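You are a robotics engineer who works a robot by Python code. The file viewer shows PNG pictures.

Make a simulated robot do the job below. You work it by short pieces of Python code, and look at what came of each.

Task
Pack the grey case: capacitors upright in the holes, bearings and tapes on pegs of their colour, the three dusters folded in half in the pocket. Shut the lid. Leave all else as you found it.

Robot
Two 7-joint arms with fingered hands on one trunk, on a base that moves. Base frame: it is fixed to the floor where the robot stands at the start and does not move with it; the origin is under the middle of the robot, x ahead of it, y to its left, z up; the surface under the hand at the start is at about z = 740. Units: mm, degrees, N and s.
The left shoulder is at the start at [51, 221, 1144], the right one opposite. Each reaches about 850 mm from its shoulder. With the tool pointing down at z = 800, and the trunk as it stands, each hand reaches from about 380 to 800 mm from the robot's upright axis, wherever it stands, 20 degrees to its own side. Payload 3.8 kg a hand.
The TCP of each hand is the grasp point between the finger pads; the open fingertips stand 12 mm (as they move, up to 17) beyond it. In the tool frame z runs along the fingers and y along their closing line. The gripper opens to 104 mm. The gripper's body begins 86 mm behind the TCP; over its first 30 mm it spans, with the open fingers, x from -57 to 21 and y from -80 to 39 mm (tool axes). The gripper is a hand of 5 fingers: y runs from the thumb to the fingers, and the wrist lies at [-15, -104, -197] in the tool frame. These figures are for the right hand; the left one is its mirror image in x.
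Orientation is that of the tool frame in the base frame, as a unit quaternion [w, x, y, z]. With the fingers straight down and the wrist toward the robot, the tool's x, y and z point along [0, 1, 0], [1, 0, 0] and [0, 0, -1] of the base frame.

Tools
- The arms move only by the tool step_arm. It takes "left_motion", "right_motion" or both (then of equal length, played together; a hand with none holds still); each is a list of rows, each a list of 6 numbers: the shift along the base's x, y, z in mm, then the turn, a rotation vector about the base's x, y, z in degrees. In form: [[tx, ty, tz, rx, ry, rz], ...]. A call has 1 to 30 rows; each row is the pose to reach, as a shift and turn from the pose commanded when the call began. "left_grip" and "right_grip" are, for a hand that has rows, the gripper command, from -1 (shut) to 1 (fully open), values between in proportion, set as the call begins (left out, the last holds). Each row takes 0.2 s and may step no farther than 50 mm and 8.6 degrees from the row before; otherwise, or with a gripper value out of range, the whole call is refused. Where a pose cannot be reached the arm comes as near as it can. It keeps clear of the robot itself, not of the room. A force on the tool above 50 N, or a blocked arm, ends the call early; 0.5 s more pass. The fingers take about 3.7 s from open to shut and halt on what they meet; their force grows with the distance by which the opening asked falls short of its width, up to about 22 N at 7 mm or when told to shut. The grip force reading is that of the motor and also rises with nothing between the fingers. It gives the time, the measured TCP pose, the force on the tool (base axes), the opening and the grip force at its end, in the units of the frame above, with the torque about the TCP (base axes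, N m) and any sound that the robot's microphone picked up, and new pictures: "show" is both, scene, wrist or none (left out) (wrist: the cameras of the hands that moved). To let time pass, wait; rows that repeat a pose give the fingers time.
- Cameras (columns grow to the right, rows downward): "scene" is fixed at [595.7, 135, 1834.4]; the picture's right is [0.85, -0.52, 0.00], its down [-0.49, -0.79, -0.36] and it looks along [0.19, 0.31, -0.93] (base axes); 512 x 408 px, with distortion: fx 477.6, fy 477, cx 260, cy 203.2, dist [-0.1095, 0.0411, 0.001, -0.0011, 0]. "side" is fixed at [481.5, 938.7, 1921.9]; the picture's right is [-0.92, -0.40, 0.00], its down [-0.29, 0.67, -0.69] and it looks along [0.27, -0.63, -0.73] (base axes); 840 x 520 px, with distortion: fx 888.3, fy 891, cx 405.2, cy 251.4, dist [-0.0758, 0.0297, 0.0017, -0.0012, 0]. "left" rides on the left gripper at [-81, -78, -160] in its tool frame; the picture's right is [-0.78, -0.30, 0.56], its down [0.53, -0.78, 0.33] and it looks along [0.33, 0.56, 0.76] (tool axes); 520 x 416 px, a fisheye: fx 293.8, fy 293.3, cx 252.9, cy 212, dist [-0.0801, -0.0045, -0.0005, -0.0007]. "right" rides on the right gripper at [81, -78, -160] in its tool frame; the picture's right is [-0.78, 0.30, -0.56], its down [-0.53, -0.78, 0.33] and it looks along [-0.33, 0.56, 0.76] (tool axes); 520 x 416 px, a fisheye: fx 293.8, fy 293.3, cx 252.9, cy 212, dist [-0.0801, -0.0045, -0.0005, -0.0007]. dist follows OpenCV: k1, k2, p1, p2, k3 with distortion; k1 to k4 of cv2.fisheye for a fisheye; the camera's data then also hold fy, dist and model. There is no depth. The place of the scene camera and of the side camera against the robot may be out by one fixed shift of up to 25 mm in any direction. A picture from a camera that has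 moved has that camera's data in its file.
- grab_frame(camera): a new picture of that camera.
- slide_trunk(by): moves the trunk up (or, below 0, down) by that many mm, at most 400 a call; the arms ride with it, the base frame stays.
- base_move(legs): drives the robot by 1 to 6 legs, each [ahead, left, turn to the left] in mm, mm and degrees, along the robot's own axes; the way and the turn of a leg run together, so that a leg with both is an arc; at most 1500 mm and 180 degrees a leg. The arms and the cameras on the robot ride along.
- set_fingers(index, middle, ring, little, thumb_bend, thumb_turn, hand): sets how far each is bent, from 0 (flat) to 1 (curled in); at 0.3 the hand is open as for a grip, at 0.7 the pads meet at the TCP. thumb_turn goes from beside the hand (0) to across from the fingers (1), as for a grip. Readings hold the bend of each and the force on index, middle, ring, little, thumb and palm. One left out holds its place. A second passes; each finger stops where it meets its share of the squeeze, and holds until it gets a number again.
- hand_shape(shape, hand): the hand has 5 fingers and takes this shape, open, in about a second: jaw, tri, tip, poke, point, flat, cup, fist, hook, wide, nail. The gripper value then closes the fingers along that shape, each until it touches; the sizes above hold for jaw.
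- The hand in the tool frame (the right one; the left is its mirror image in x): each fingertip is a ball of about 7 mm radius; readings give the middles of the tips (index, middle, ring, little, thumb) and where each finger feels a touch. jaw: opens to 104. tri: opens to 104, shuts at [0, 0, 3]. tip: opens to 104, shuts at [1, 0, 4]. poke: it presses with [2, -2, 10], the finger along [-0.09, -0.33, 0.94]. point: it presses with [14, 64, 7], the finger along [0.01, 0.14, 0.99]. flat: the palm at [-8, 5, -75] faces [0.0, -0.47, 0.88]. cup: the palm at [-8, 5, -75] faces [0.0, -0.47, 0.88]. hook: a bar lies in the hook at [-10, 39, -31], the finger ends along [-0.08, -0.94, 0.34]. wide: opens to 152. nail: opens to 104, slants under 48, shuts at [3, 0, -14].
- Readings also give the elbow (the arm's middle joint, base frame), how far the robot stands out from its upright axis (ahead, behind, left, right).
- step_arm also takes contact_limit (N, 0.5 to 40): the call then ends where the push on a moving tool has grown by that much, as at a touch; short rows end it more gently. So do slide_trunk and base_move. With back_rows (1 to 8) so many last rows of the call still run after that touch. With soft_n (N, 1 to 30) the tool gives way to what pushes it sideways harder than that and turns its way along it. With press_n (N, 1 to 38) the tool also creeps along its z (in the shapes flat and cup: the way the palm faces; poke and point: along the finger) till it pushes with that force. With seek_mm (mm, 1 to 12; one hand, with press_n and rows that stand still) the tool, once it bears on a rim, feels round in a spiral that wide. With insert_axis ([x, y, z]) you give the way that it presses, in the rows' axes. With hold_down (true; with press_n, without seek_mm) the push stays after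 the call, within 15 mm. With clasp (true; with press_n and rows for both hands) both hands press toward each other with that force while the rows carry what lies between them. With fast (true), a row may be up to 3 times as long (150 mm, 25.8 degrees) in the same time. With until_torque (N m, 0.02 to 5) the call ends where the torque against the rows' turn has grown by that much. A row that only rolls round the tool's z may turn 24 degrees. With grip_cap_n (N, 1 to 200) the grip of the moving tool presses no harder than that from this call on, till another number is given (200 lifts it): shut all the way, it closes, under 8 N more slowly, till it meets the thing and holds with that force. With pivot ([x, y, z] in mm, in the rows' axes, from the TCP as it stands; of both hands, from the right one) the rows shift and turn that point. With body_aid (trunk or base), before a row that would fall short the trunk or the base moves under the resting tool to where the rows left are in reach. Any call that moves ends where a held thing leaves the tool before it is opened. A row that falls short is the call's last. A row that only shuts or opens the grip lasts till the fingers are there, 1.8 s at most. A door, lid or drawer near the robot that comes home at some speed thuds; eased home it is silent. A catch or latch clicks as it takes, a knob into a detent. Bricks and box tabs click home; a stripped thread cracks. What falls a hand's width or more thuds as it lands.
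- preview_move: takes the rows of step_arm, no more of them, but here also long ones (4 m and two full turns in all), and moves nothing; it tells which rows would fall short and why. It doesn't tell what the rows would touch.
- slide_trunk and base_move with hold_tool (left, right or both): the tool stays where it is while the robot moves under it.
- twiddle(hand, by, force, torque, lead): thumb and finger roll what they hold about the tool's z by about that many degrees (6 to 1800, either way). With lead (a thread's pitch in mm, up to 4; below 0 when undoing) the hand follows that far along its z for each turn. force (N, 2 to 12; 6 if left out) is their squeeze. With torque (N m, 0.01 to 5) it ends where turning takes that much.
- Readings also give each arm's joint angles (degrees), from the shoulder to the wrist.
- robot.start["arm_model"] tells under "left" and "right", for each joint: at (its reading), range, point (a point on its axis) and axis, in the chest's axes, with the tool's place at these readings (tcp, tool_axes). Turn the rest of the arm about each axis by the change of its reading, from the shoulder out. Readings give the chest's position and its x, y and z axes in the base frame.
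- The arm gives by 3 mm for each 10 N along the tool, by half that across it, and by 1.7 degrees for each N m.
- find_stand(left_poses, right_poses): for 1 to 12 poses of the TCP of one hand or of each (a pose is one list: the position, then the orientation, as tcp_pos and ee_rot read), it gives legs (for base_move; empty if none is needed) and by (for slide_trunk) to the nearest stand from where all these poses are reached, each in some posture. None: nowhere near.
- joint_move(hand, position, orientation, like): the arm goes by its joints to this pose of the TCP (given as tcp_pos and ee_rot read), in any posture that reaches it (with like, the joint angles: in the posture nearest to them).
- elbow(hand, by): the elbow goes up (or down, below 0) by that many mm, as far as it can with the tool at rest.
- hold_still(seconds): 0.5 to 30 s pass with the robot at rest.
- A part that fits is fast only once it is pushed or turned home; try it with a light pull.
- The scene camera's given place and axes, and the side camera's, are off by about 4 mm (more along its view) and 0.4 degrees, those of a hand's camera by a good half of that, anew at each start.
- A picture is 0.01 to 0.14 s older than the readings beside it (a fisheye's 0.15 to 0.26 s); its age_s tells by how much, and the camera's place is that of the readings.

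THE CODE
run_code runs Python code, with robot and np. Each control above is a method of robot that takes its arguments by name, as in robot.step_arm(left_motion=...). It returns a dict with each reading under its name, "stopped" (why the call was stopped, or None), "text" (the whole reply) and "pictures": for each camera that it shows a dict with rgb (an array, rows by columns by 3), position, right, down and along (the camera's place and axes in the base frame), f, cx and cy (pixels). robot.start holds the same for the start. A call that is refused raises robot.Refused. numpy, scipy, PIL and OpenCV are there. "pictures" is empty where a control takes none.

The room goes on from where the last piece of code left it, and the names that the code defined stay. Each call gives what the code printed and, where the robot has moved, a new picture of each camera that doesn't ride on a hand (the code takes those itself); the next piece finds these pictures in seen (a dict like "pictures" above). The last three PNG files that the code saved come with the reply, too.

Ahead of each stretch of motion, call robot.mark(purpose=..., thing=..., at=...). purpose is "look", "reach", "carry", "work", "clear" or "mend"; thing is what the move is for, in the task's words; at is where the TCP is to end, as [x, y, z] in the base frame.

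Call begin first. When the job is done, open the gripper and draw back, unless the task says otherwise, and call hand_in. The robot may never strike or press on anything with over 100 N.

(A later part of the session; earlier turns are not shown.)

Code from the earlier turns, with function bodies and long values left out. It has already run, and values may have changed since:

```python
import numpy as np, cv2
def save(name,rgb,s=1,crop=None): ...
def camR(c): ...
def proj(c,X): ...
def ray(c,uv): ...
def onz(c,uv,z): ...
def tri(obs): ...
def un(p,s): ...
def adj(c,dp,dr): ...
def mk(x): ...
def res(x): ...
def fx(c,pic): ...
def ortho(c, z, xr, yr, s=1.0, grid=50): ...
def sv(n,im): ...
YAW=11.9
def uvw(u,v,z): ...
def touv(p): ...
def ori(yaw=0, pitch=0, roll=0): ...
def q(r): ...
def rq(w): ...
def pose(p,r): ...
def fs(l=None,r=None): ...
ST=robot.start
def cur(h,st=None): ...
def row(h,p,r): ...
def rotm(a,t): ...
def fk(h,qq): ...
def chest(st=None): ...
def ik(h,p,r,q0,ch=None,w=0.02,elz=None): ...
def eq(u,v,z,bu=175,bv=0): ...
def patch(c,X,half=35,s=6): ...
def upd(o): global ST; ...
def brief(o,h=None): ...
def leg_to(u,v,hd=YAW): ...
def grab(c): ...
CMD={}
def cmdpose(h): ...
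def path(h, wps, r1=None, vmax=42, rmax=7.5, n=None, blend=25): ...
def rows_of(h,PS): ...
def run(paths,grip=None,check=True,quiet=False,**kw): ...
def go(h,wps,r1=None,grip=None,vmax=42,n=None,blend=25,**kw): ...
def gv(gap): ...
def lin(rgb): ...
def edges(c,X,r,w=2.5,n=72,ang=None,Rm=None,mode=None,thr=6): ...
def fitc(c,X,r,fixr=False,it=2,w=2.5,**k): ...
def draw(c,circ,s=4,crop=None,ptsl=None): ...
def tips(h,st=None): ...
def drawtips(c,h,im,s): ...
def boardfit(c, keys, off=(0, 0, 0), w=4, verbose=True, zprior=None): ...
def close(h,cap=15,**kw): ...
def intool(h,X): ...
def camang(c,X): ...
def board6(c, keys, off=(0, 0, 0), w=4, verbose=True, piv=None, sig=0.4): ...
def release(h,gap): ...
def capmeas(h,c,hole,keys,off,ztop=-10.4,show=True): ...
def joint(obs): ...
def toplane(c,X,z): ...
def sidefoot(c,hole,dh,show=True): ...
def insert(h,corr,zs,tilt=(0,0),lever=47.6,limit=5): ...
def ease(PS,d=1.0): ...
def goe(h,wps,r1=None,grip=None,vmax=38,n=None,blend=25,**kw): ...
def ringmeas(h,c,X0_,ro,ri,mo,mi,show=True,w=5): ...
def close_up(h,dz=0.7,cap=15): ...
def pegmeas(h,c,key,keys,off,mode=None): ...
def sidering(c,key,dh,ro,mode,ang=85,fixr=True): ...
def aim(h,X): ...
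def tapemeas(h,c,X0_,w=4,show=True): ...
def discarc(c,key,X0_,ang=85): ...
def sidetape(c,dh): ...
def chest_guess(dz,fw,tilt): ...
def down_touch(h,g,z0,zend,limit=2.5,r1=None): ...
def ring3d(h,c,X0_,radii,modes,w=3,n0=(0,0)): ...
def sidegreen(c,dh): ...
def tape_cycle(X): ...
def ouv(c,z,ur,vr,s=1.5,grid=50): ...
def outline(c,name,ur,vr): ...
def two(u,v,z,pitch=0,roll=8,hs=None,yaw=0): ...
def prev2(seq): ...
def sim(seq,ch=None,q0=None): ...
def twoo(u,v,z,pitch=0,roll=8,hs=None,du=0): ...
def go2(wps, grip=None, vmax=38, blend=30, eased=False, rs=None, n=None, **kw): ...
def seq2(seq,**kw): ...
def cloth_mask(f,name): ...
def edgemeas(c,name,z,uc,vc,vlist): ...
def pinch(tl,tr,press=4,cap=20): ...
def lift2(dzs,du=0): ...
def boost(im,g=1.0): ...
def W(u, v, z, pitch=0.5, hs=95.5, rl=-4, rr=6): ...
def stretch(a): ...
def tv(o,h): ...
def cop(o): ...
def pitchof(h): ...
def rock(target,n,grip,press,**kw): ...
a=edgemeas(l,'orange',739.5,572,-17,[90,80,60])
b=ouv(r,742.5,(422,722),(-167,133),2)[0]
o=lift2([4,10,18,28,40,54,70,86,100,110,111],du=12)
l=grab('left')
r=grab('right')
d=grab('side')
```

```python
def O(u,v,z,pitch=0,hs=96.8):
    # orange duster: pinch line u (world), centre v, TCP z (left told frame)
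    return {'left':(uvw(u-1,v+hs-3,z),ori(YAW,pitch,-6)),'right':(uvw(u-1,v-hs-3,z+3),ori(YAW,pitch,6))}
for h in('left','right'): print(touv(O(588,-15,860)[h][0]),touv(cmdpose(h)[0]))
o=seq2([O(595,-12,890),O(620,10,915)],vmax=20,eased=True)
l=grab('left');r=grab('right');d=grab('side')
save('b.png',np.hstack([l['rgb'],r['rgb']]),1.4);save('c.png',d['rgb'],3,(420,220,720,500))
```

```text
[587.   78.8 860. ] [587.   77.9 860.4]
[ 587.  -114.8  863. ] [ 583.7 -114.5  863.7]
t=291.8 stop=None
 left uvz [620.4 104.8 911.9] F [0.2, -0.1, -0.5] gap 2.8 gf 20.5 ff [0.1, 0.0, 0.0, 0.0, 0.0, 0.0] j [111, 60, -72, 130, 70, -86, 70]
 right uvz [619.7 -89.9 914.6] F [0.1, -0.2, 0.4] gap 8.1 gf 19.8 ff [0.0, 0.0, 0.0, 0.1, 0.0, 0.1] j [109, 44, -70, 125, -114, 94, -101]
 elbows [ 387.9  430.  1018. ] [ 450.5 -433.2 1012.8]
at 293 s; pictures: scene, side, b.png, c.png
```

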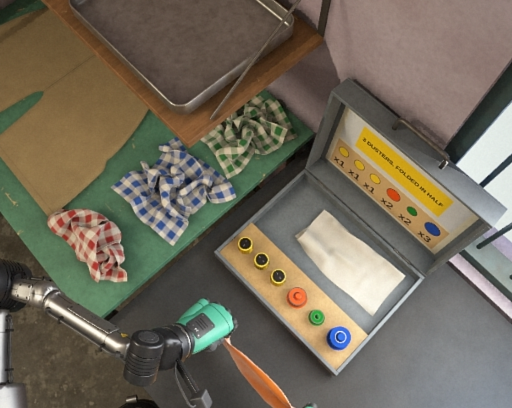

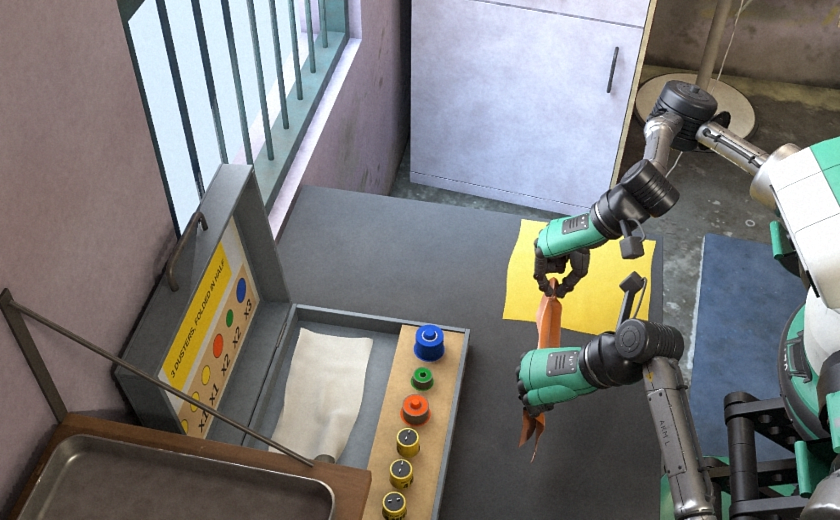

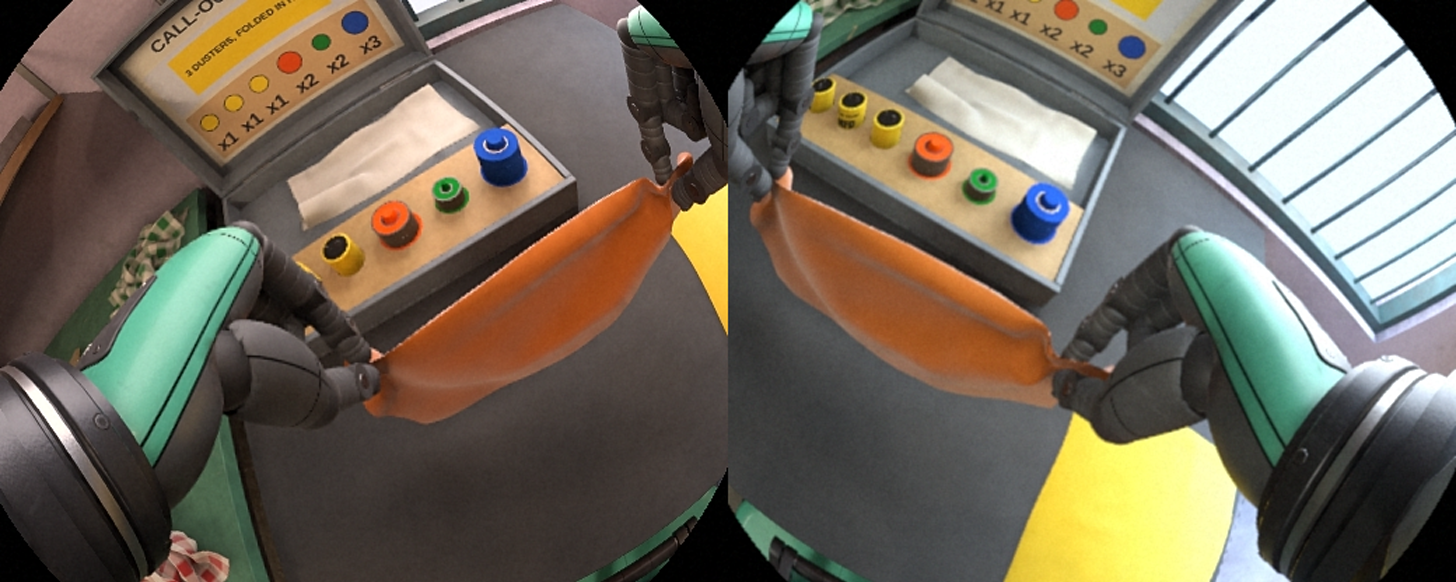

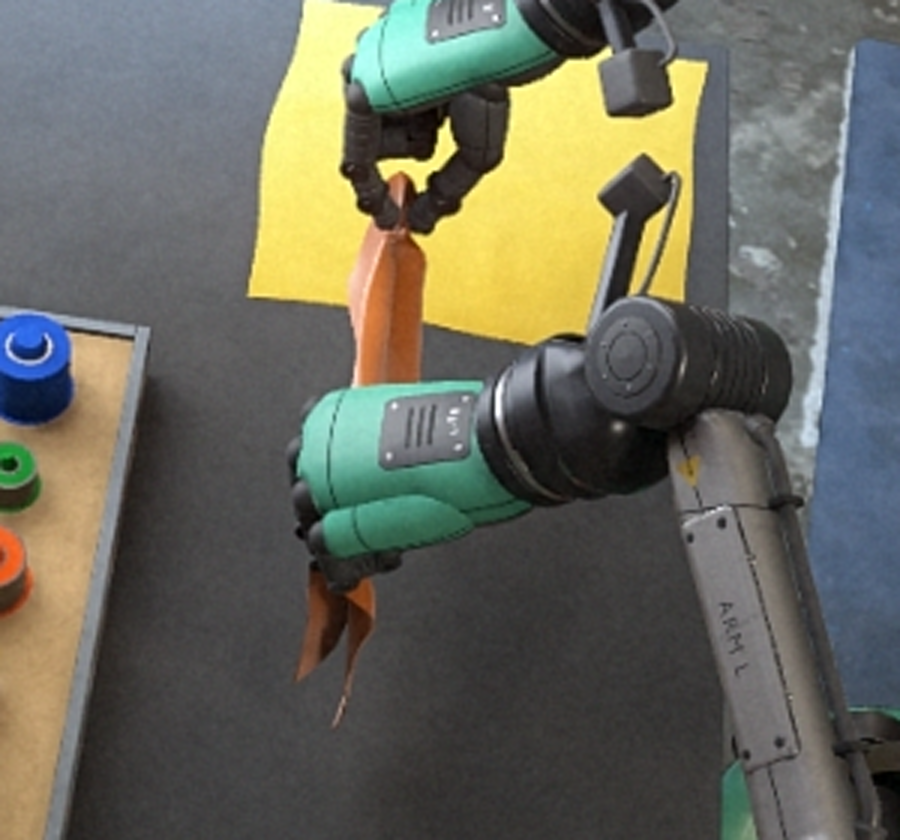

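```python
leg=leg_to(228,-31);print(leg)
o=upd(robot.base_move(legs=[leg]));CMD.clear();brief(o);print(o['robot x, y, heading'],touv(np.r_[o['robot x, y, heading'][:2],0]))
def O(u,v,z,pitch=0,hs=96.3,dz=0,du=0):
    return {'left':(uvw(u-1,v+hs-3,z),ori(YAW,pitch,-6)),'right':(uvw(u-1+du,v-hs-3,z+3+dz),ori(YAW,pitch,6))}
seq=[O(745,25,965,2),O(860,60,968,6,dz=-10),O(1012,76,930,15,dz=-20,hs=95.5),O(1014,76,886,15,dz=-20,hs=95.5)]
seqB=[O(1000,76,850,14,dz=-20,hs=95.5),O(960,76,805,10,dz=-12,du=10,hs=95.5),O(908,76,772,5,du=18,hs=95.5)]
prev2(seq+seqB);sim(seq[-1:]+seqB[-1:])
s=grab('scene');a,_,_=ouv(s,778,(700,1080),(-140,310),2);sv('a.png',a)
```

```text
[110.92042423948647, -0.07722474338818852, -0.29999999999999893]
t=294.6 stop=None
 left uvz [733.1 101.9 910.9] F [0.4, -0.2, -0.5] gap 2.8 gf 20.3 ff [0.0, 0.0, 0.0, 0.0, 0.0, 0.0] j [111, 60, -72, 130, 70, -86, 70]
 right uvz [731.5 -92.2 914.1] F [0.0, -0.6, -0.2] gap 8.1 gf 20.1 ff [0.1, 0.1, 0.0, 0.0, 0.0, 0.1] j [109, 44, -70, 126, -114, 94, -101]
[232.2, 15.3, 11.8] [230.4 -32.9   0. ]
['every row is in reach']
left [1013.   168.5  886. ] [106  40 -78  74  59 -53  41] 0.0 elbow [574.  356.4 997.6]
left [907.  168.5 772. ] [ 97  53 -83  97  54 -56  54] 0.0 elbow [526.8 406.9 966.9]
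right [1013.   -22.5  869. ] [ 107   12  -82   61 -134   59 -121] 0.0 elbow [ 623.4 -283.1  998.9]
right [925.  -22.5 775. ] [ 100   20  -85   80 -134   66 -111] 0.0 elbow [ 612.7 -326.1  962.6]
at 296 s; pictures: scene, side, a.png
```

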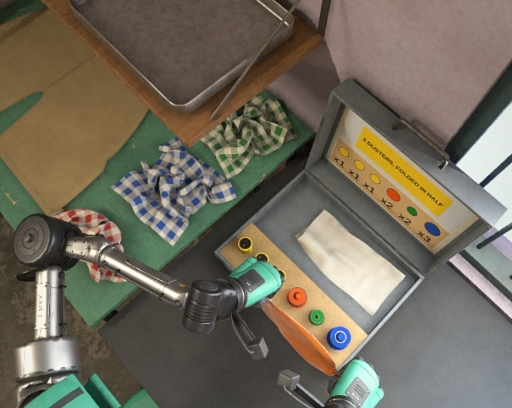

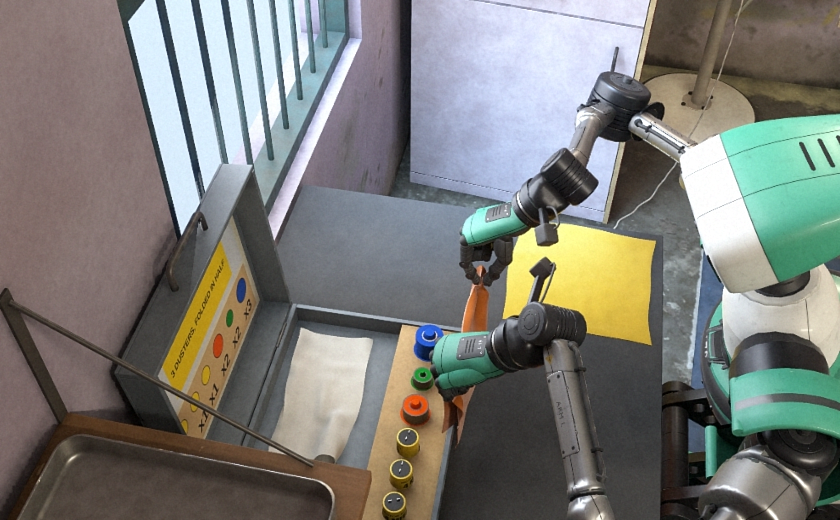

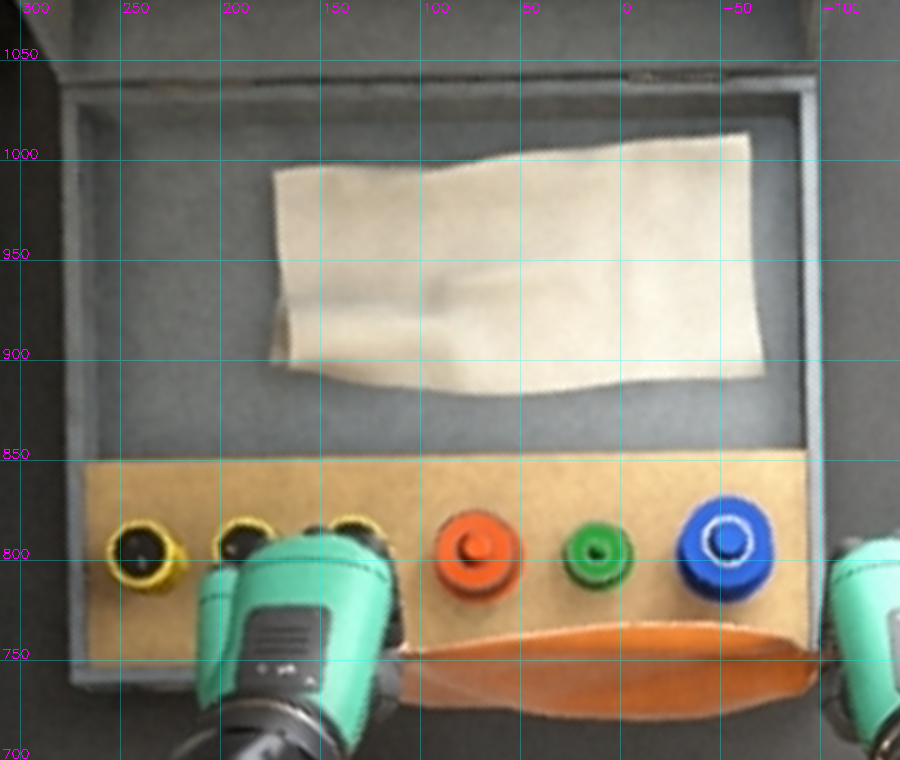

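```python
seq=[O(745,22,965,2),O(850,60,970,6,dz=-10),O(1000,76,945,15,dz=-20,hs=95.5),O(1005,76,888,15,dz=-20,hs=95.5)]
o=seq2(seq,vmax=28,blend=35,eased=True)
l=grab('left');r=grab('right');l=grab('left');d=grab('side')
save('b.png',np.hstack([l['rgb'],r['rgb']]),1.4);save('c.png',d['rgb'],3,(180,220,480,500))
```

```text
t=300.4 stop=None
 left uvz [1003.5  168.9  888.3] F [0.2, 1.1, 0.0] gap 2.8 gf 20.3 ff [0.0, 0.0, 0.0, 0.0, 0.0, 0.0] j [103, 41, -74, 77, 56, -55, 42]
 right uvz [1003.6  -22.6  871.1] F [0.5, -0.7, 0.2] gap 7.8 gf 20.5 ff [0.0, 0.0, 0.1, 0.0, 0.0, 0.0] j [106, 13, -81, 64, -135, 60, -120]
 elbows [568.8 361.5 989.8] [ 621.6 -290.5  997.9]
at 302 s; pictures: scene, side, b.png, c.png
```

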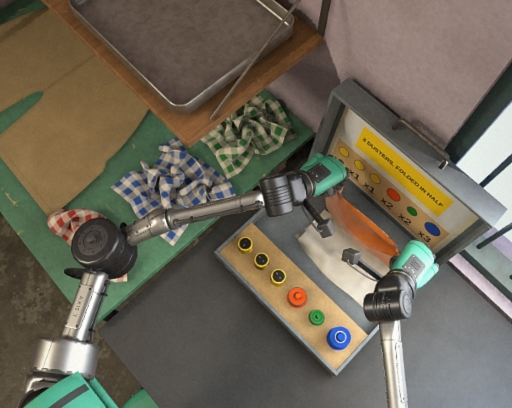

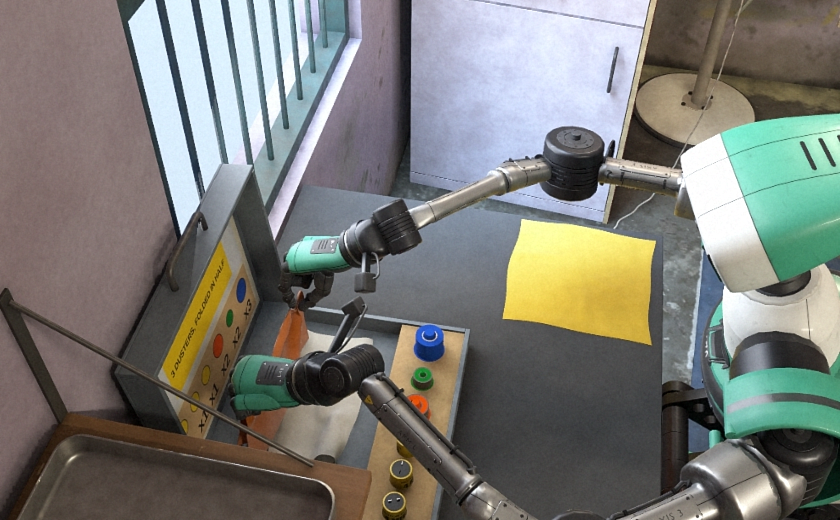

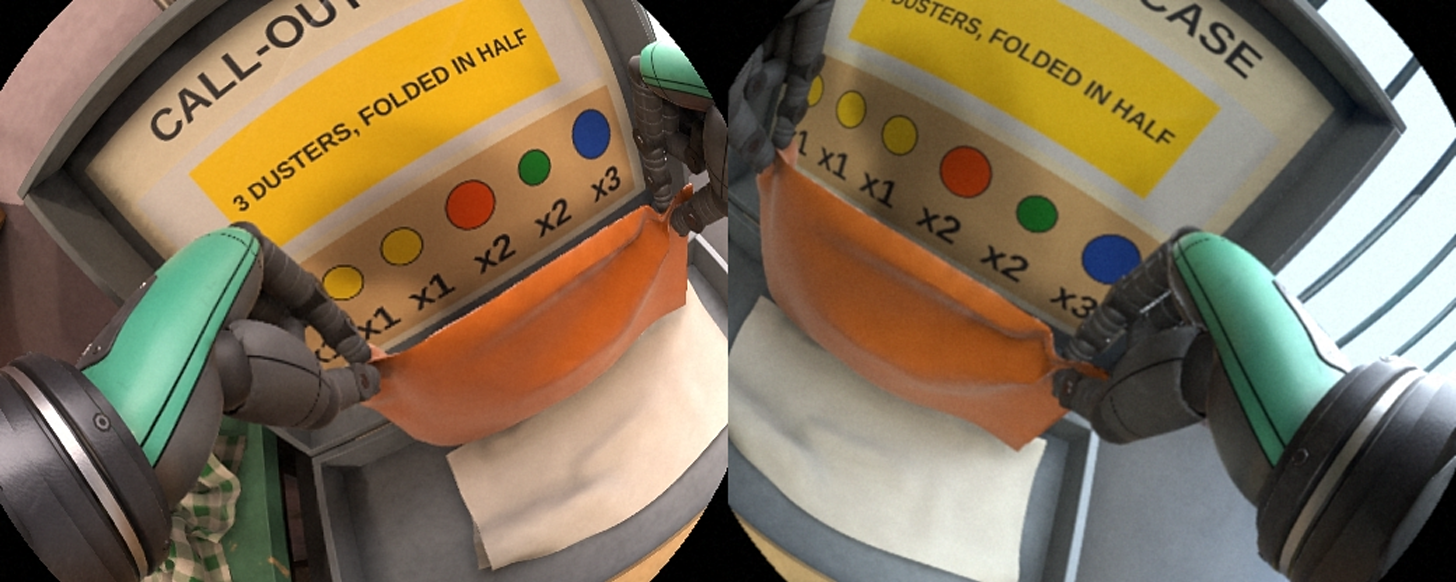

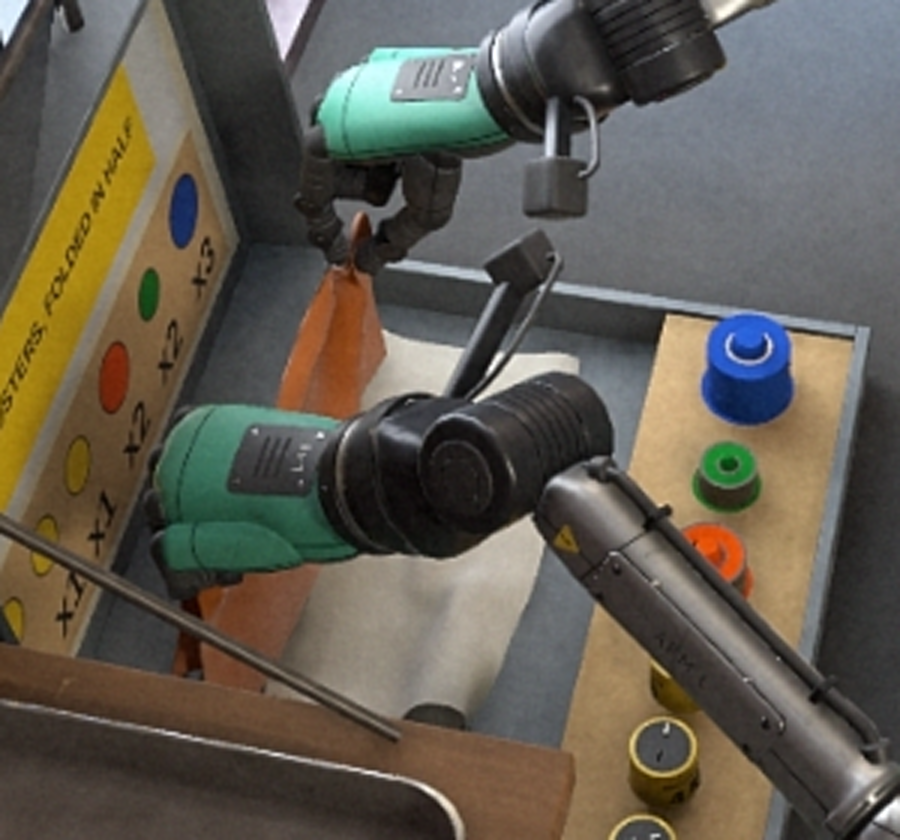

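```python
seqB=[O(999,76,864,14,dz=-20,hs=95.5),O(984,76,842,12,dz=-17,du=3,hs=95.5),O(950,76,808,9,dz=-9,du=9,hs=95.5),O(920,76,778,6,dz=-2,du=14,hs=95.5)]
o=seq2(seqB,vmax=13,blend=12,eased=True)
l=grab('left');r=grab('right');l=grab('left');d=grab('side')
save('b.png',np.hstack([l['rgb'],r['rgb']]),1.4);save('c.png',d['rgb'],3,(180,220,480,500))
a,_,_=ouv(l,747,(830,1050),(-100,270),2.5);b,_,_=ouv(r,750,(830,1050),(-100,270),2.5)
sv('a.png',np.vstack([a,b]))
```

```text
t=304.9 stop=None
 left uvz [918.3 168.8 778.4] F [0.6, 0.4, -0.3] gap 2.8 gf 20.1 ff [0.0, 0.1, 0.1, 0.0, 0.0, 0.0] j [94, 52, -78, 95, 53, -57, 52]
 right uvz [932.5 -22.8 779.2] F [0.4, -0.5, 0.1] gap 7.8 gf 20.3 ff [0.0, 0.1, 0.1, 0.0, 0.0, 0.0] j [100, 20, -84, 79, -136, 66, -111]
 elbows [529.1 401.4 958. ] [ 611.5 -323.   961.9]
at 305 s; pictures: scene, side, b.png, c.png, a.png
```

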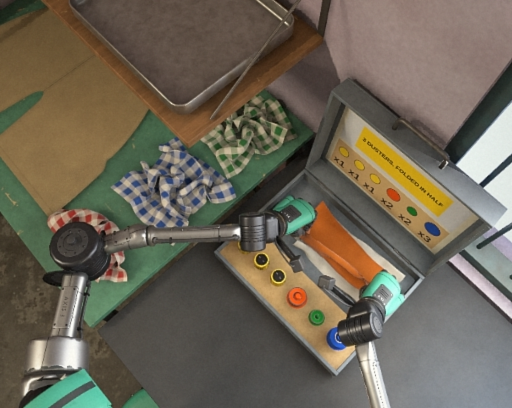

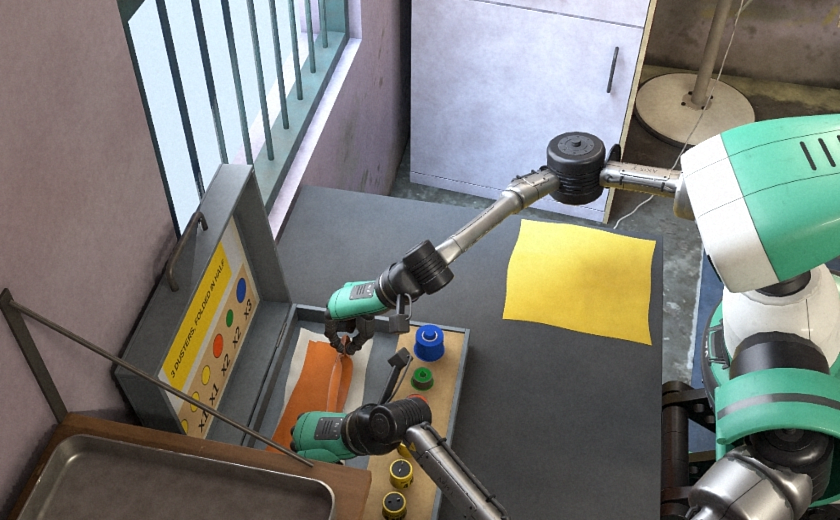

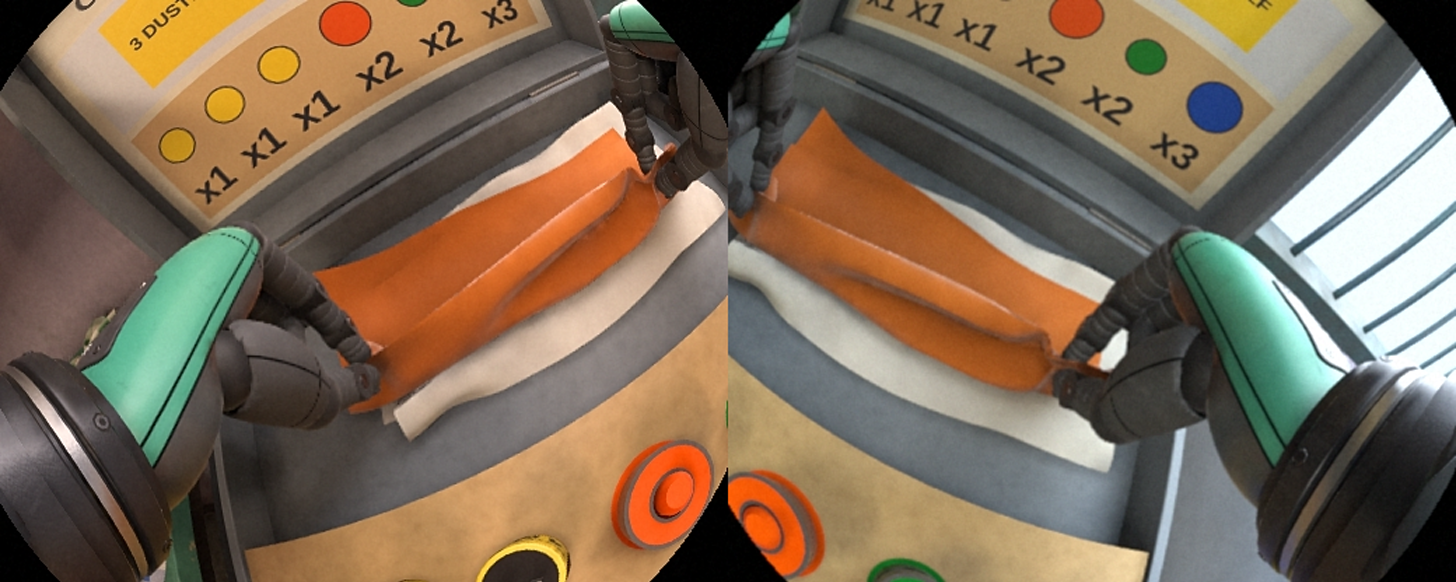

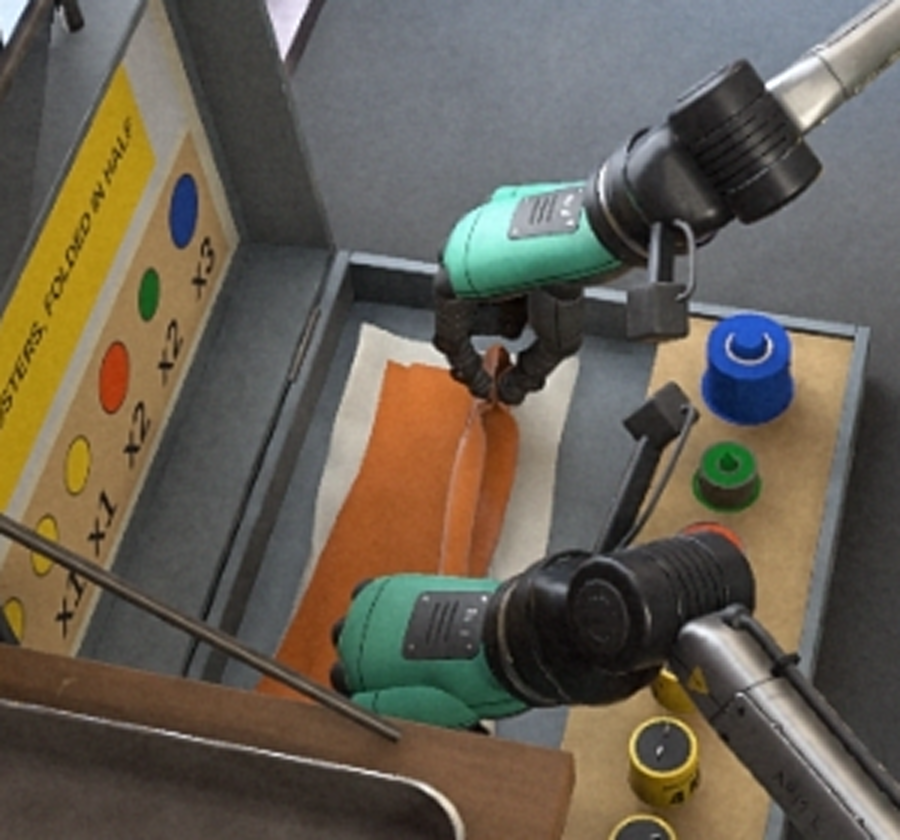

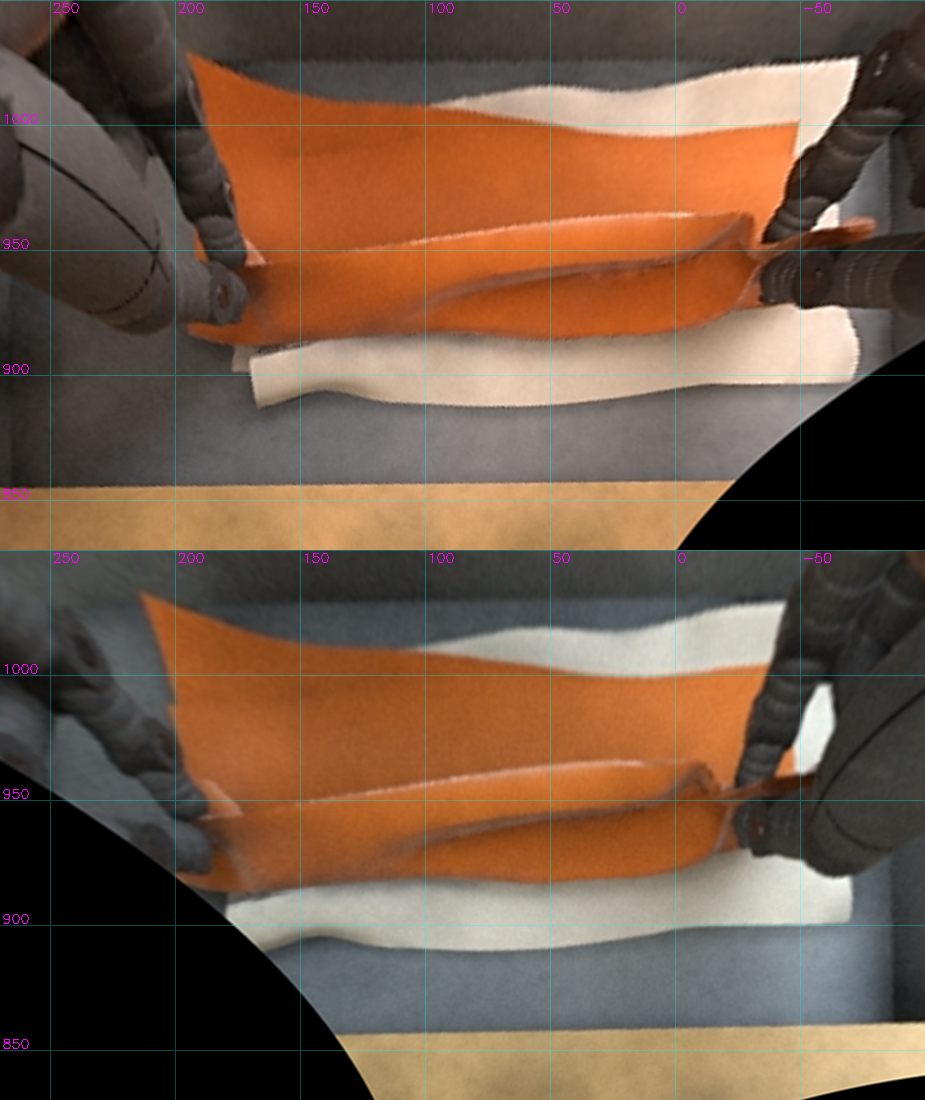

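```python
o=seq2([O(893,76,775,3,dz=-1,du=25,hs=95)],vmax=8,eased=True)
l=grab('left');r=grab('right');l=grab('left');d=grab('side')
save('b.png',np.hstack([l['rgb'],r['rgb']]),1.4);save('c.png',d['rgb'],3,(180,220,480,500))
a,_,_=ouv(l,747,(830,1050),(-100,270),2.5);b,_,_=ouv(r,750,(830,1050),(-100,270),2.5)
sv('a.png',np.vstack([a,b]))
```

```text
t=306.6 stop=None
 left uvz [891.4 168.  774.8] F [0.3, 0.2, -0.3] gap 2.8 gf 20.3 ff [0.0, 0.1, 0.0, 0.0, 0.0, 0.0] j [95, 55, -79, 100, 55, -59, 54]
 right uvz [916.1 -22.2 777.1] F [0.4, -0.2, 0.3] gap 7.8 gf 20.1 ff [0.1, 0.1, 0.1, 0.0, 0.1, 0.0] j [100, 21, -84, 81, -133, 68, -112]
 elbows [520.  411.7 962.9] [ 611.6 -328.3  961. ]
at 307 s; pictures: scene, side, b.png, c.png, a.png
```

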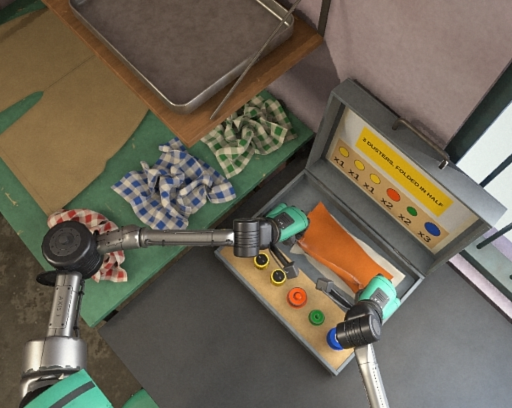

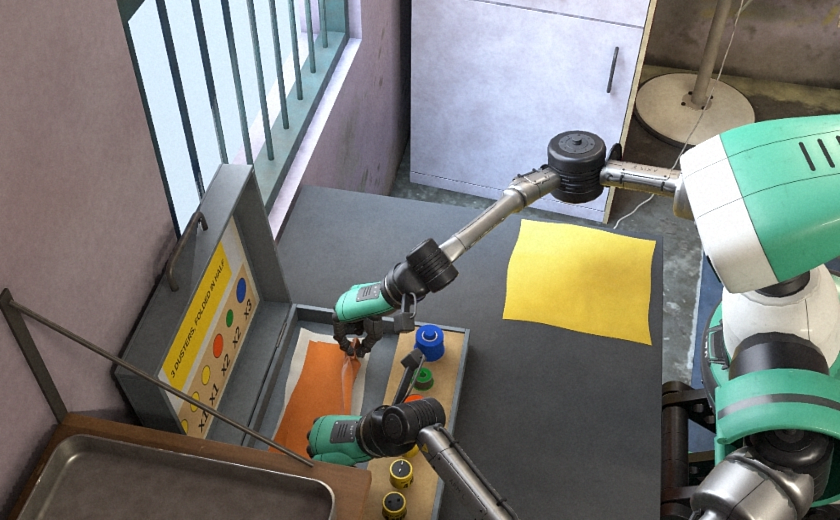

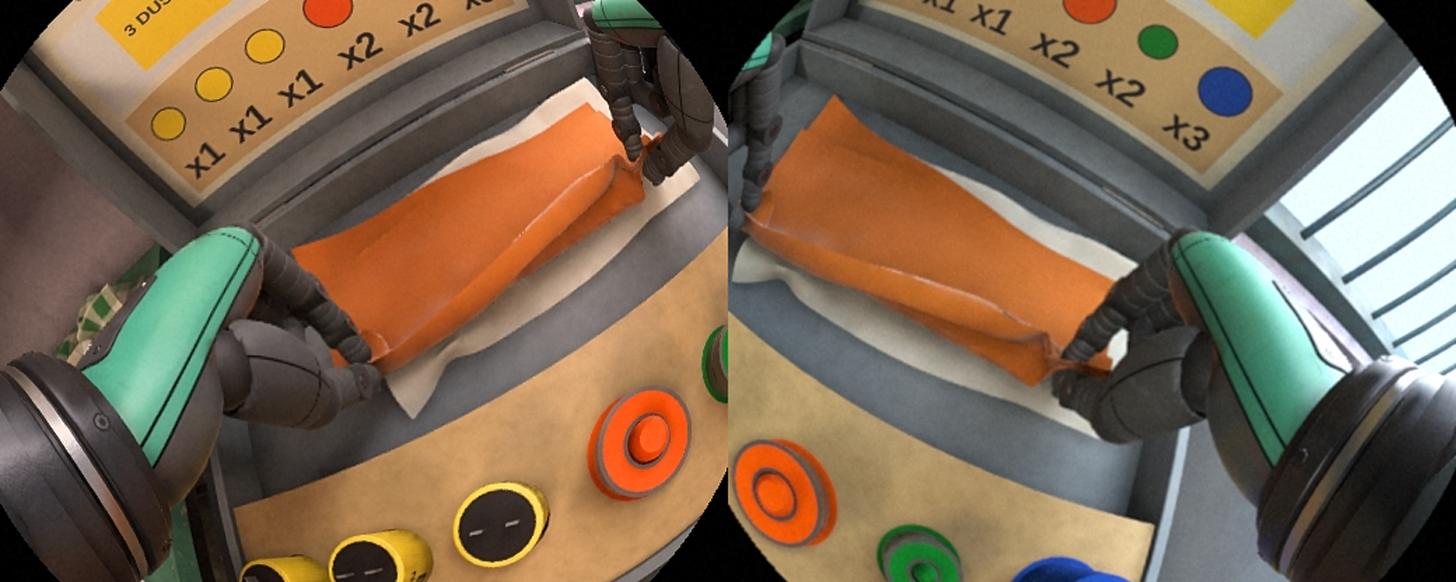

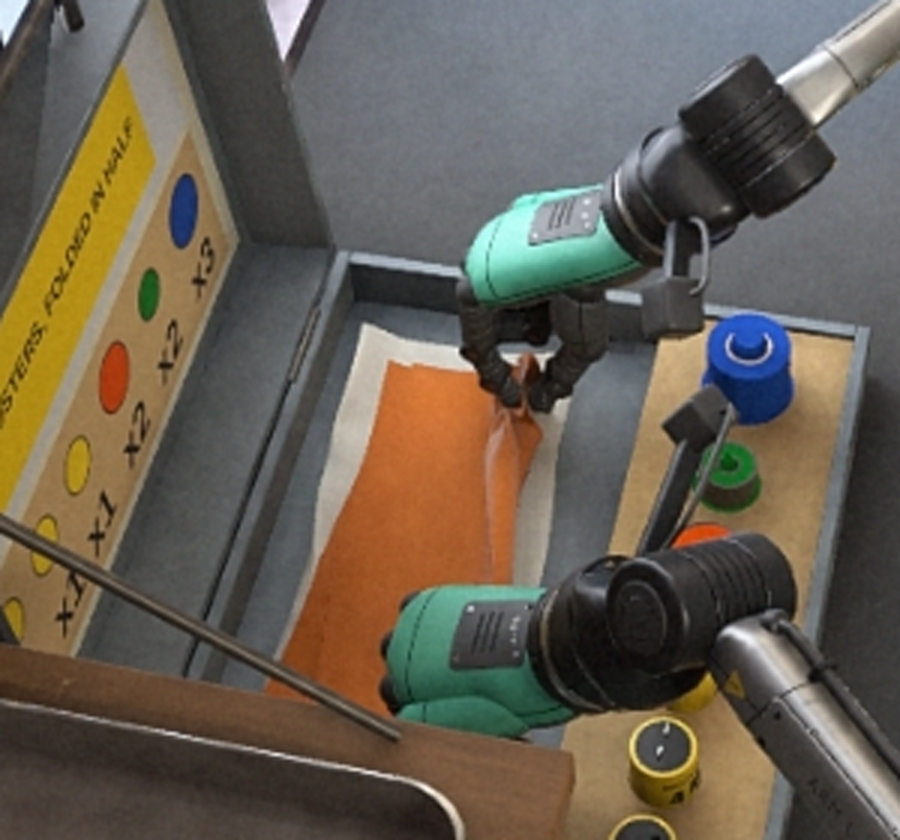

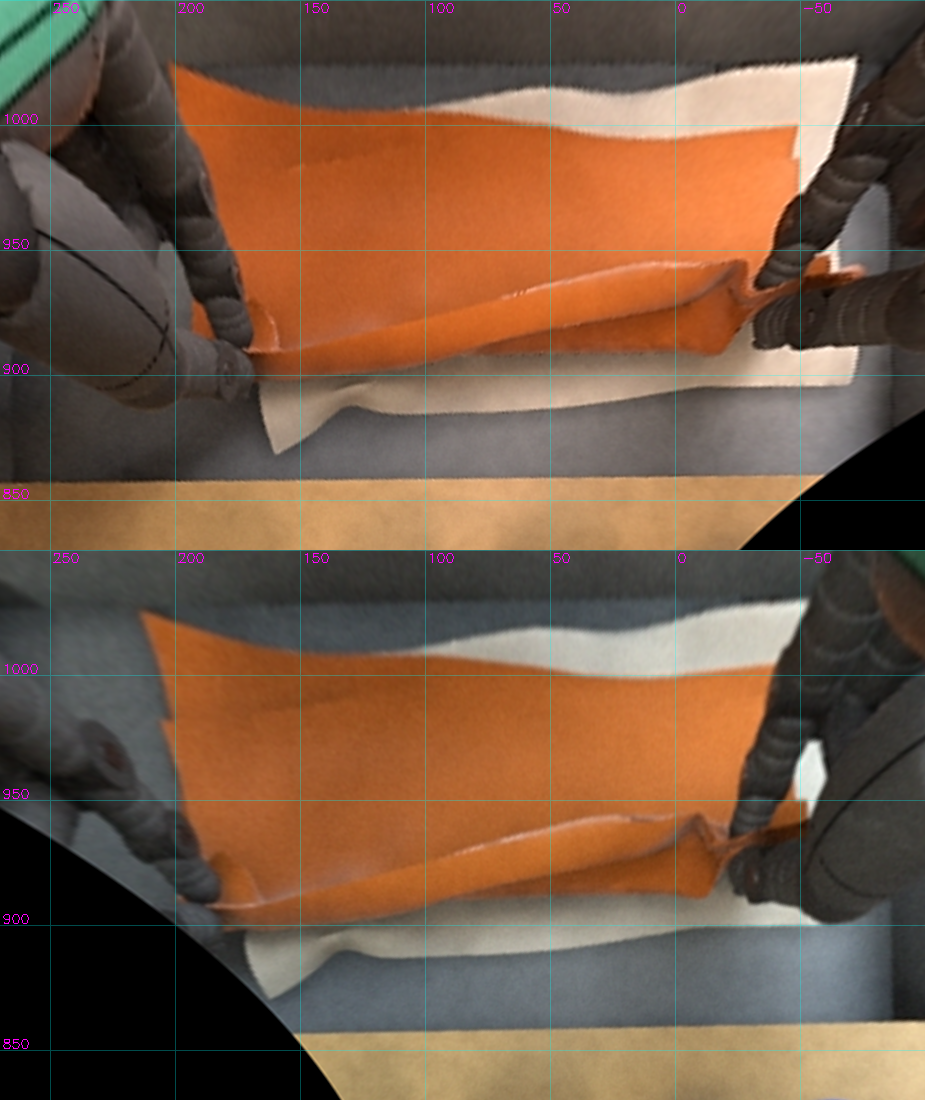

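```python
robot.mark(purpose='mend',thing='orange duster',at=[float(x) for x in O(932,76,778)['left'][0]])
seq=[O(935,76,815,6,dz=-8,du=12,hs=95),O(985,76,850,10,dz=-15,du=-6,hs=95),O(1014,76,866,14,dz=-17,du=-17,hs=94.5),O(1016,76,856,14,dz=-17,du=-18,hs=94.5)]
o=seq2(seq,vmax=16,blend=12,eased=True)
l=grab('left');r=grab('right');l=grab('left');d=grab('side')
save('b.png',np.hstack([l['rgb'],r['rgb']]),1.4);save('c.png',d['rgb'],4,(200,270,400,480))
```

```text
t=309.6 stop=None
 left uvz [1014.2  167.5  856.3] F [0.3, 1.1, 0.1] gap 2.8 gf 19.9 ff [0.1, 0.0, 0.0, 0.1, 0.1, 0.1] j [102, 39, -76, 72, 56, -52, 40]
 right uvz [996.8 -21.8 842.3] F [0.6, -0.4, 0.2] gap 7.8 gf 20.4 ff [0.0, 0.0, 0.1, 0.1, 0.1, 0.1] j [105, 14, -83, 66, -136, 60, -117]
 elbows [575.1 352.2 981. ] [ 620.6 -295.3  985.9]
at 311 s; pictures: scene, side, b.png, c.png
```

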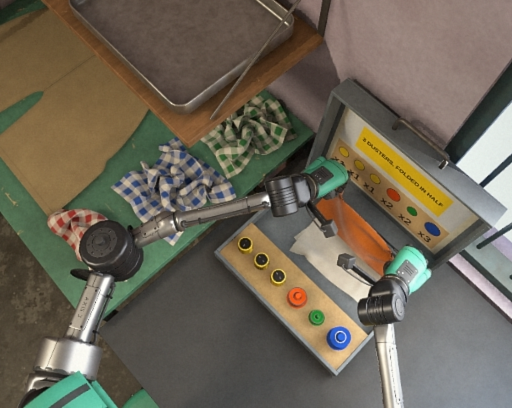

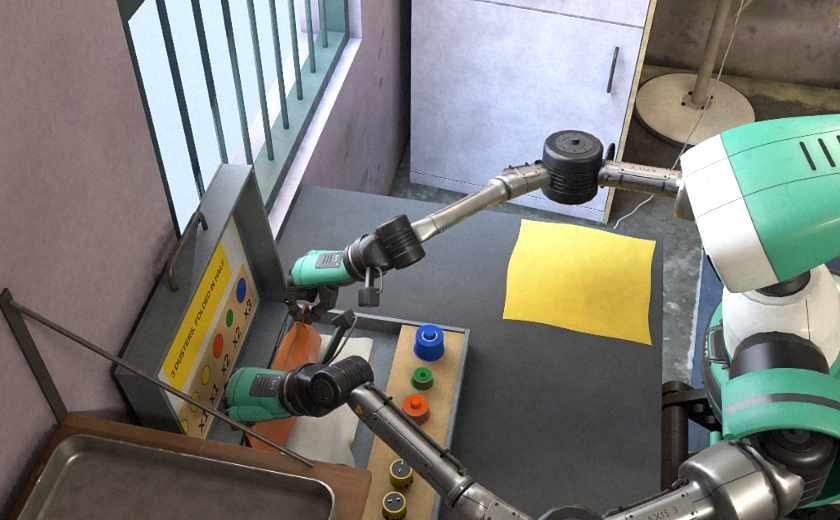

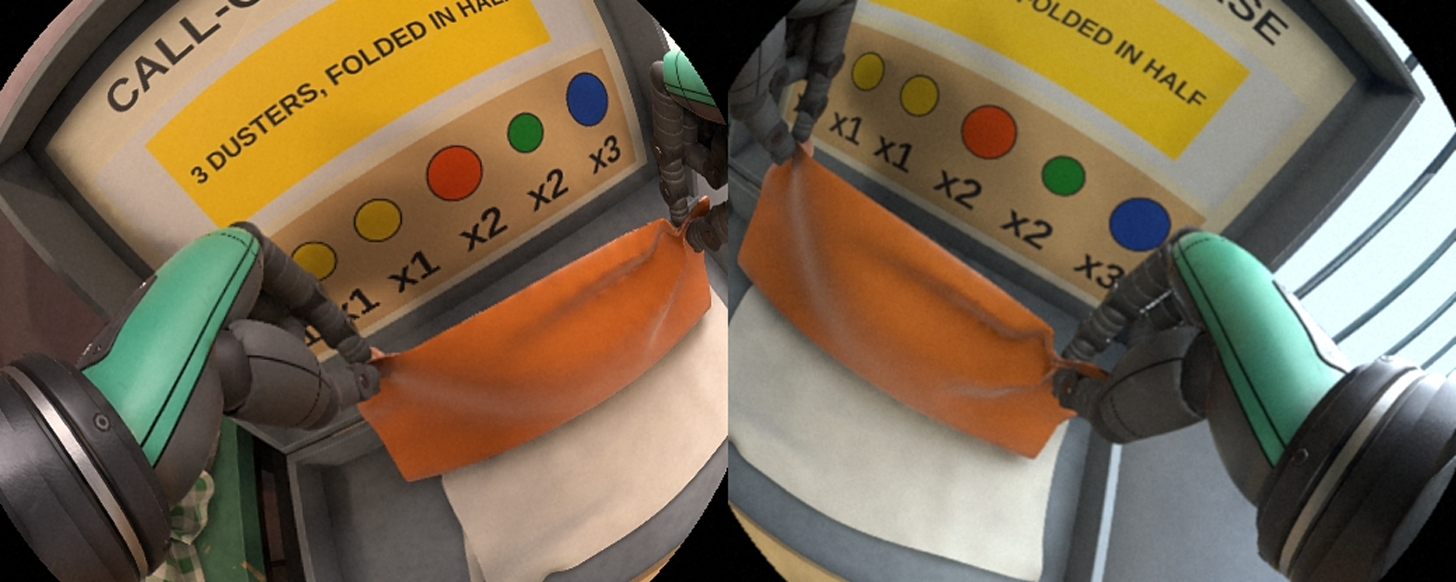

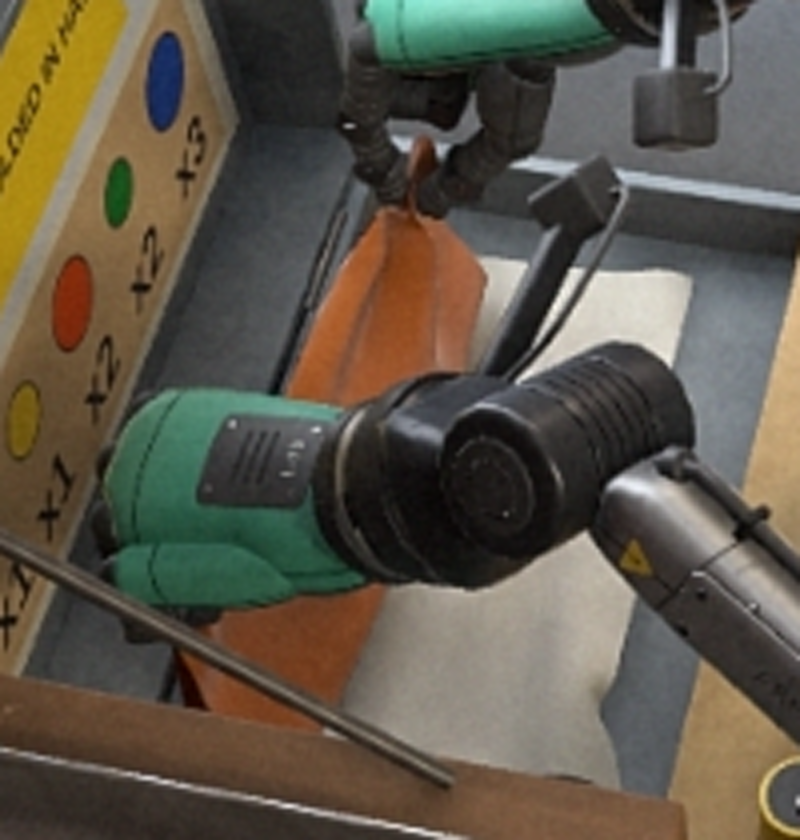

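```python
seqB=[O(1013,76,843,14,dz=-17,du=-17,hs=94.5),O(995,76,823,12,dz=-15,du=-13,hs=94.7),O(965,76,798,9,dz=-8,du=-5,hs=95.5),O(936,76,776,6,dz=-2,du=0,hs=96)]
o=seq2(seqB,vmax=12,blend=10,eased=True)
l=grab('left');r=grab('right');l=grab('left');d=grab('side')
save('b.png',np.hstack([l['rgb'],r['rgb']]),1.4);save('c.png',d['rgb'],4,(200,270,400,480))
a,_,_=ouv(l,747,(830,1050),(-100,270),2.5);b,_,_=ouv(r,750,(830,1050),(-100,270),2.5)
sv('a.png',np.vstack([a,b]))
```

```text
t=313.5 stop=None
 left uvz [934.5 168.5 776.8] F [0.6, 0.2, 0.0] gap 2.8 gf 19.7 ff [0.0, 0.0, 0.1, 0.1, 0.0, 0.0] j [95, 49, -78, 90, 54, -56, 50]
 right uvz [934.4 -23.3 777.4] F [0.2, -0.4, 0.2] gap 7.8 gf 19.8 ff [0.0, 0.0, 0.1, 0.1, 0.1, 0.0] j [99, 20, -84, 78, -136, 66, -112]
 elbows [538.4 392.5 958.1] [ 611.6 -322.   958.1]
at 316 s; pictures: scene, side, b.png, c.png, a.png
```

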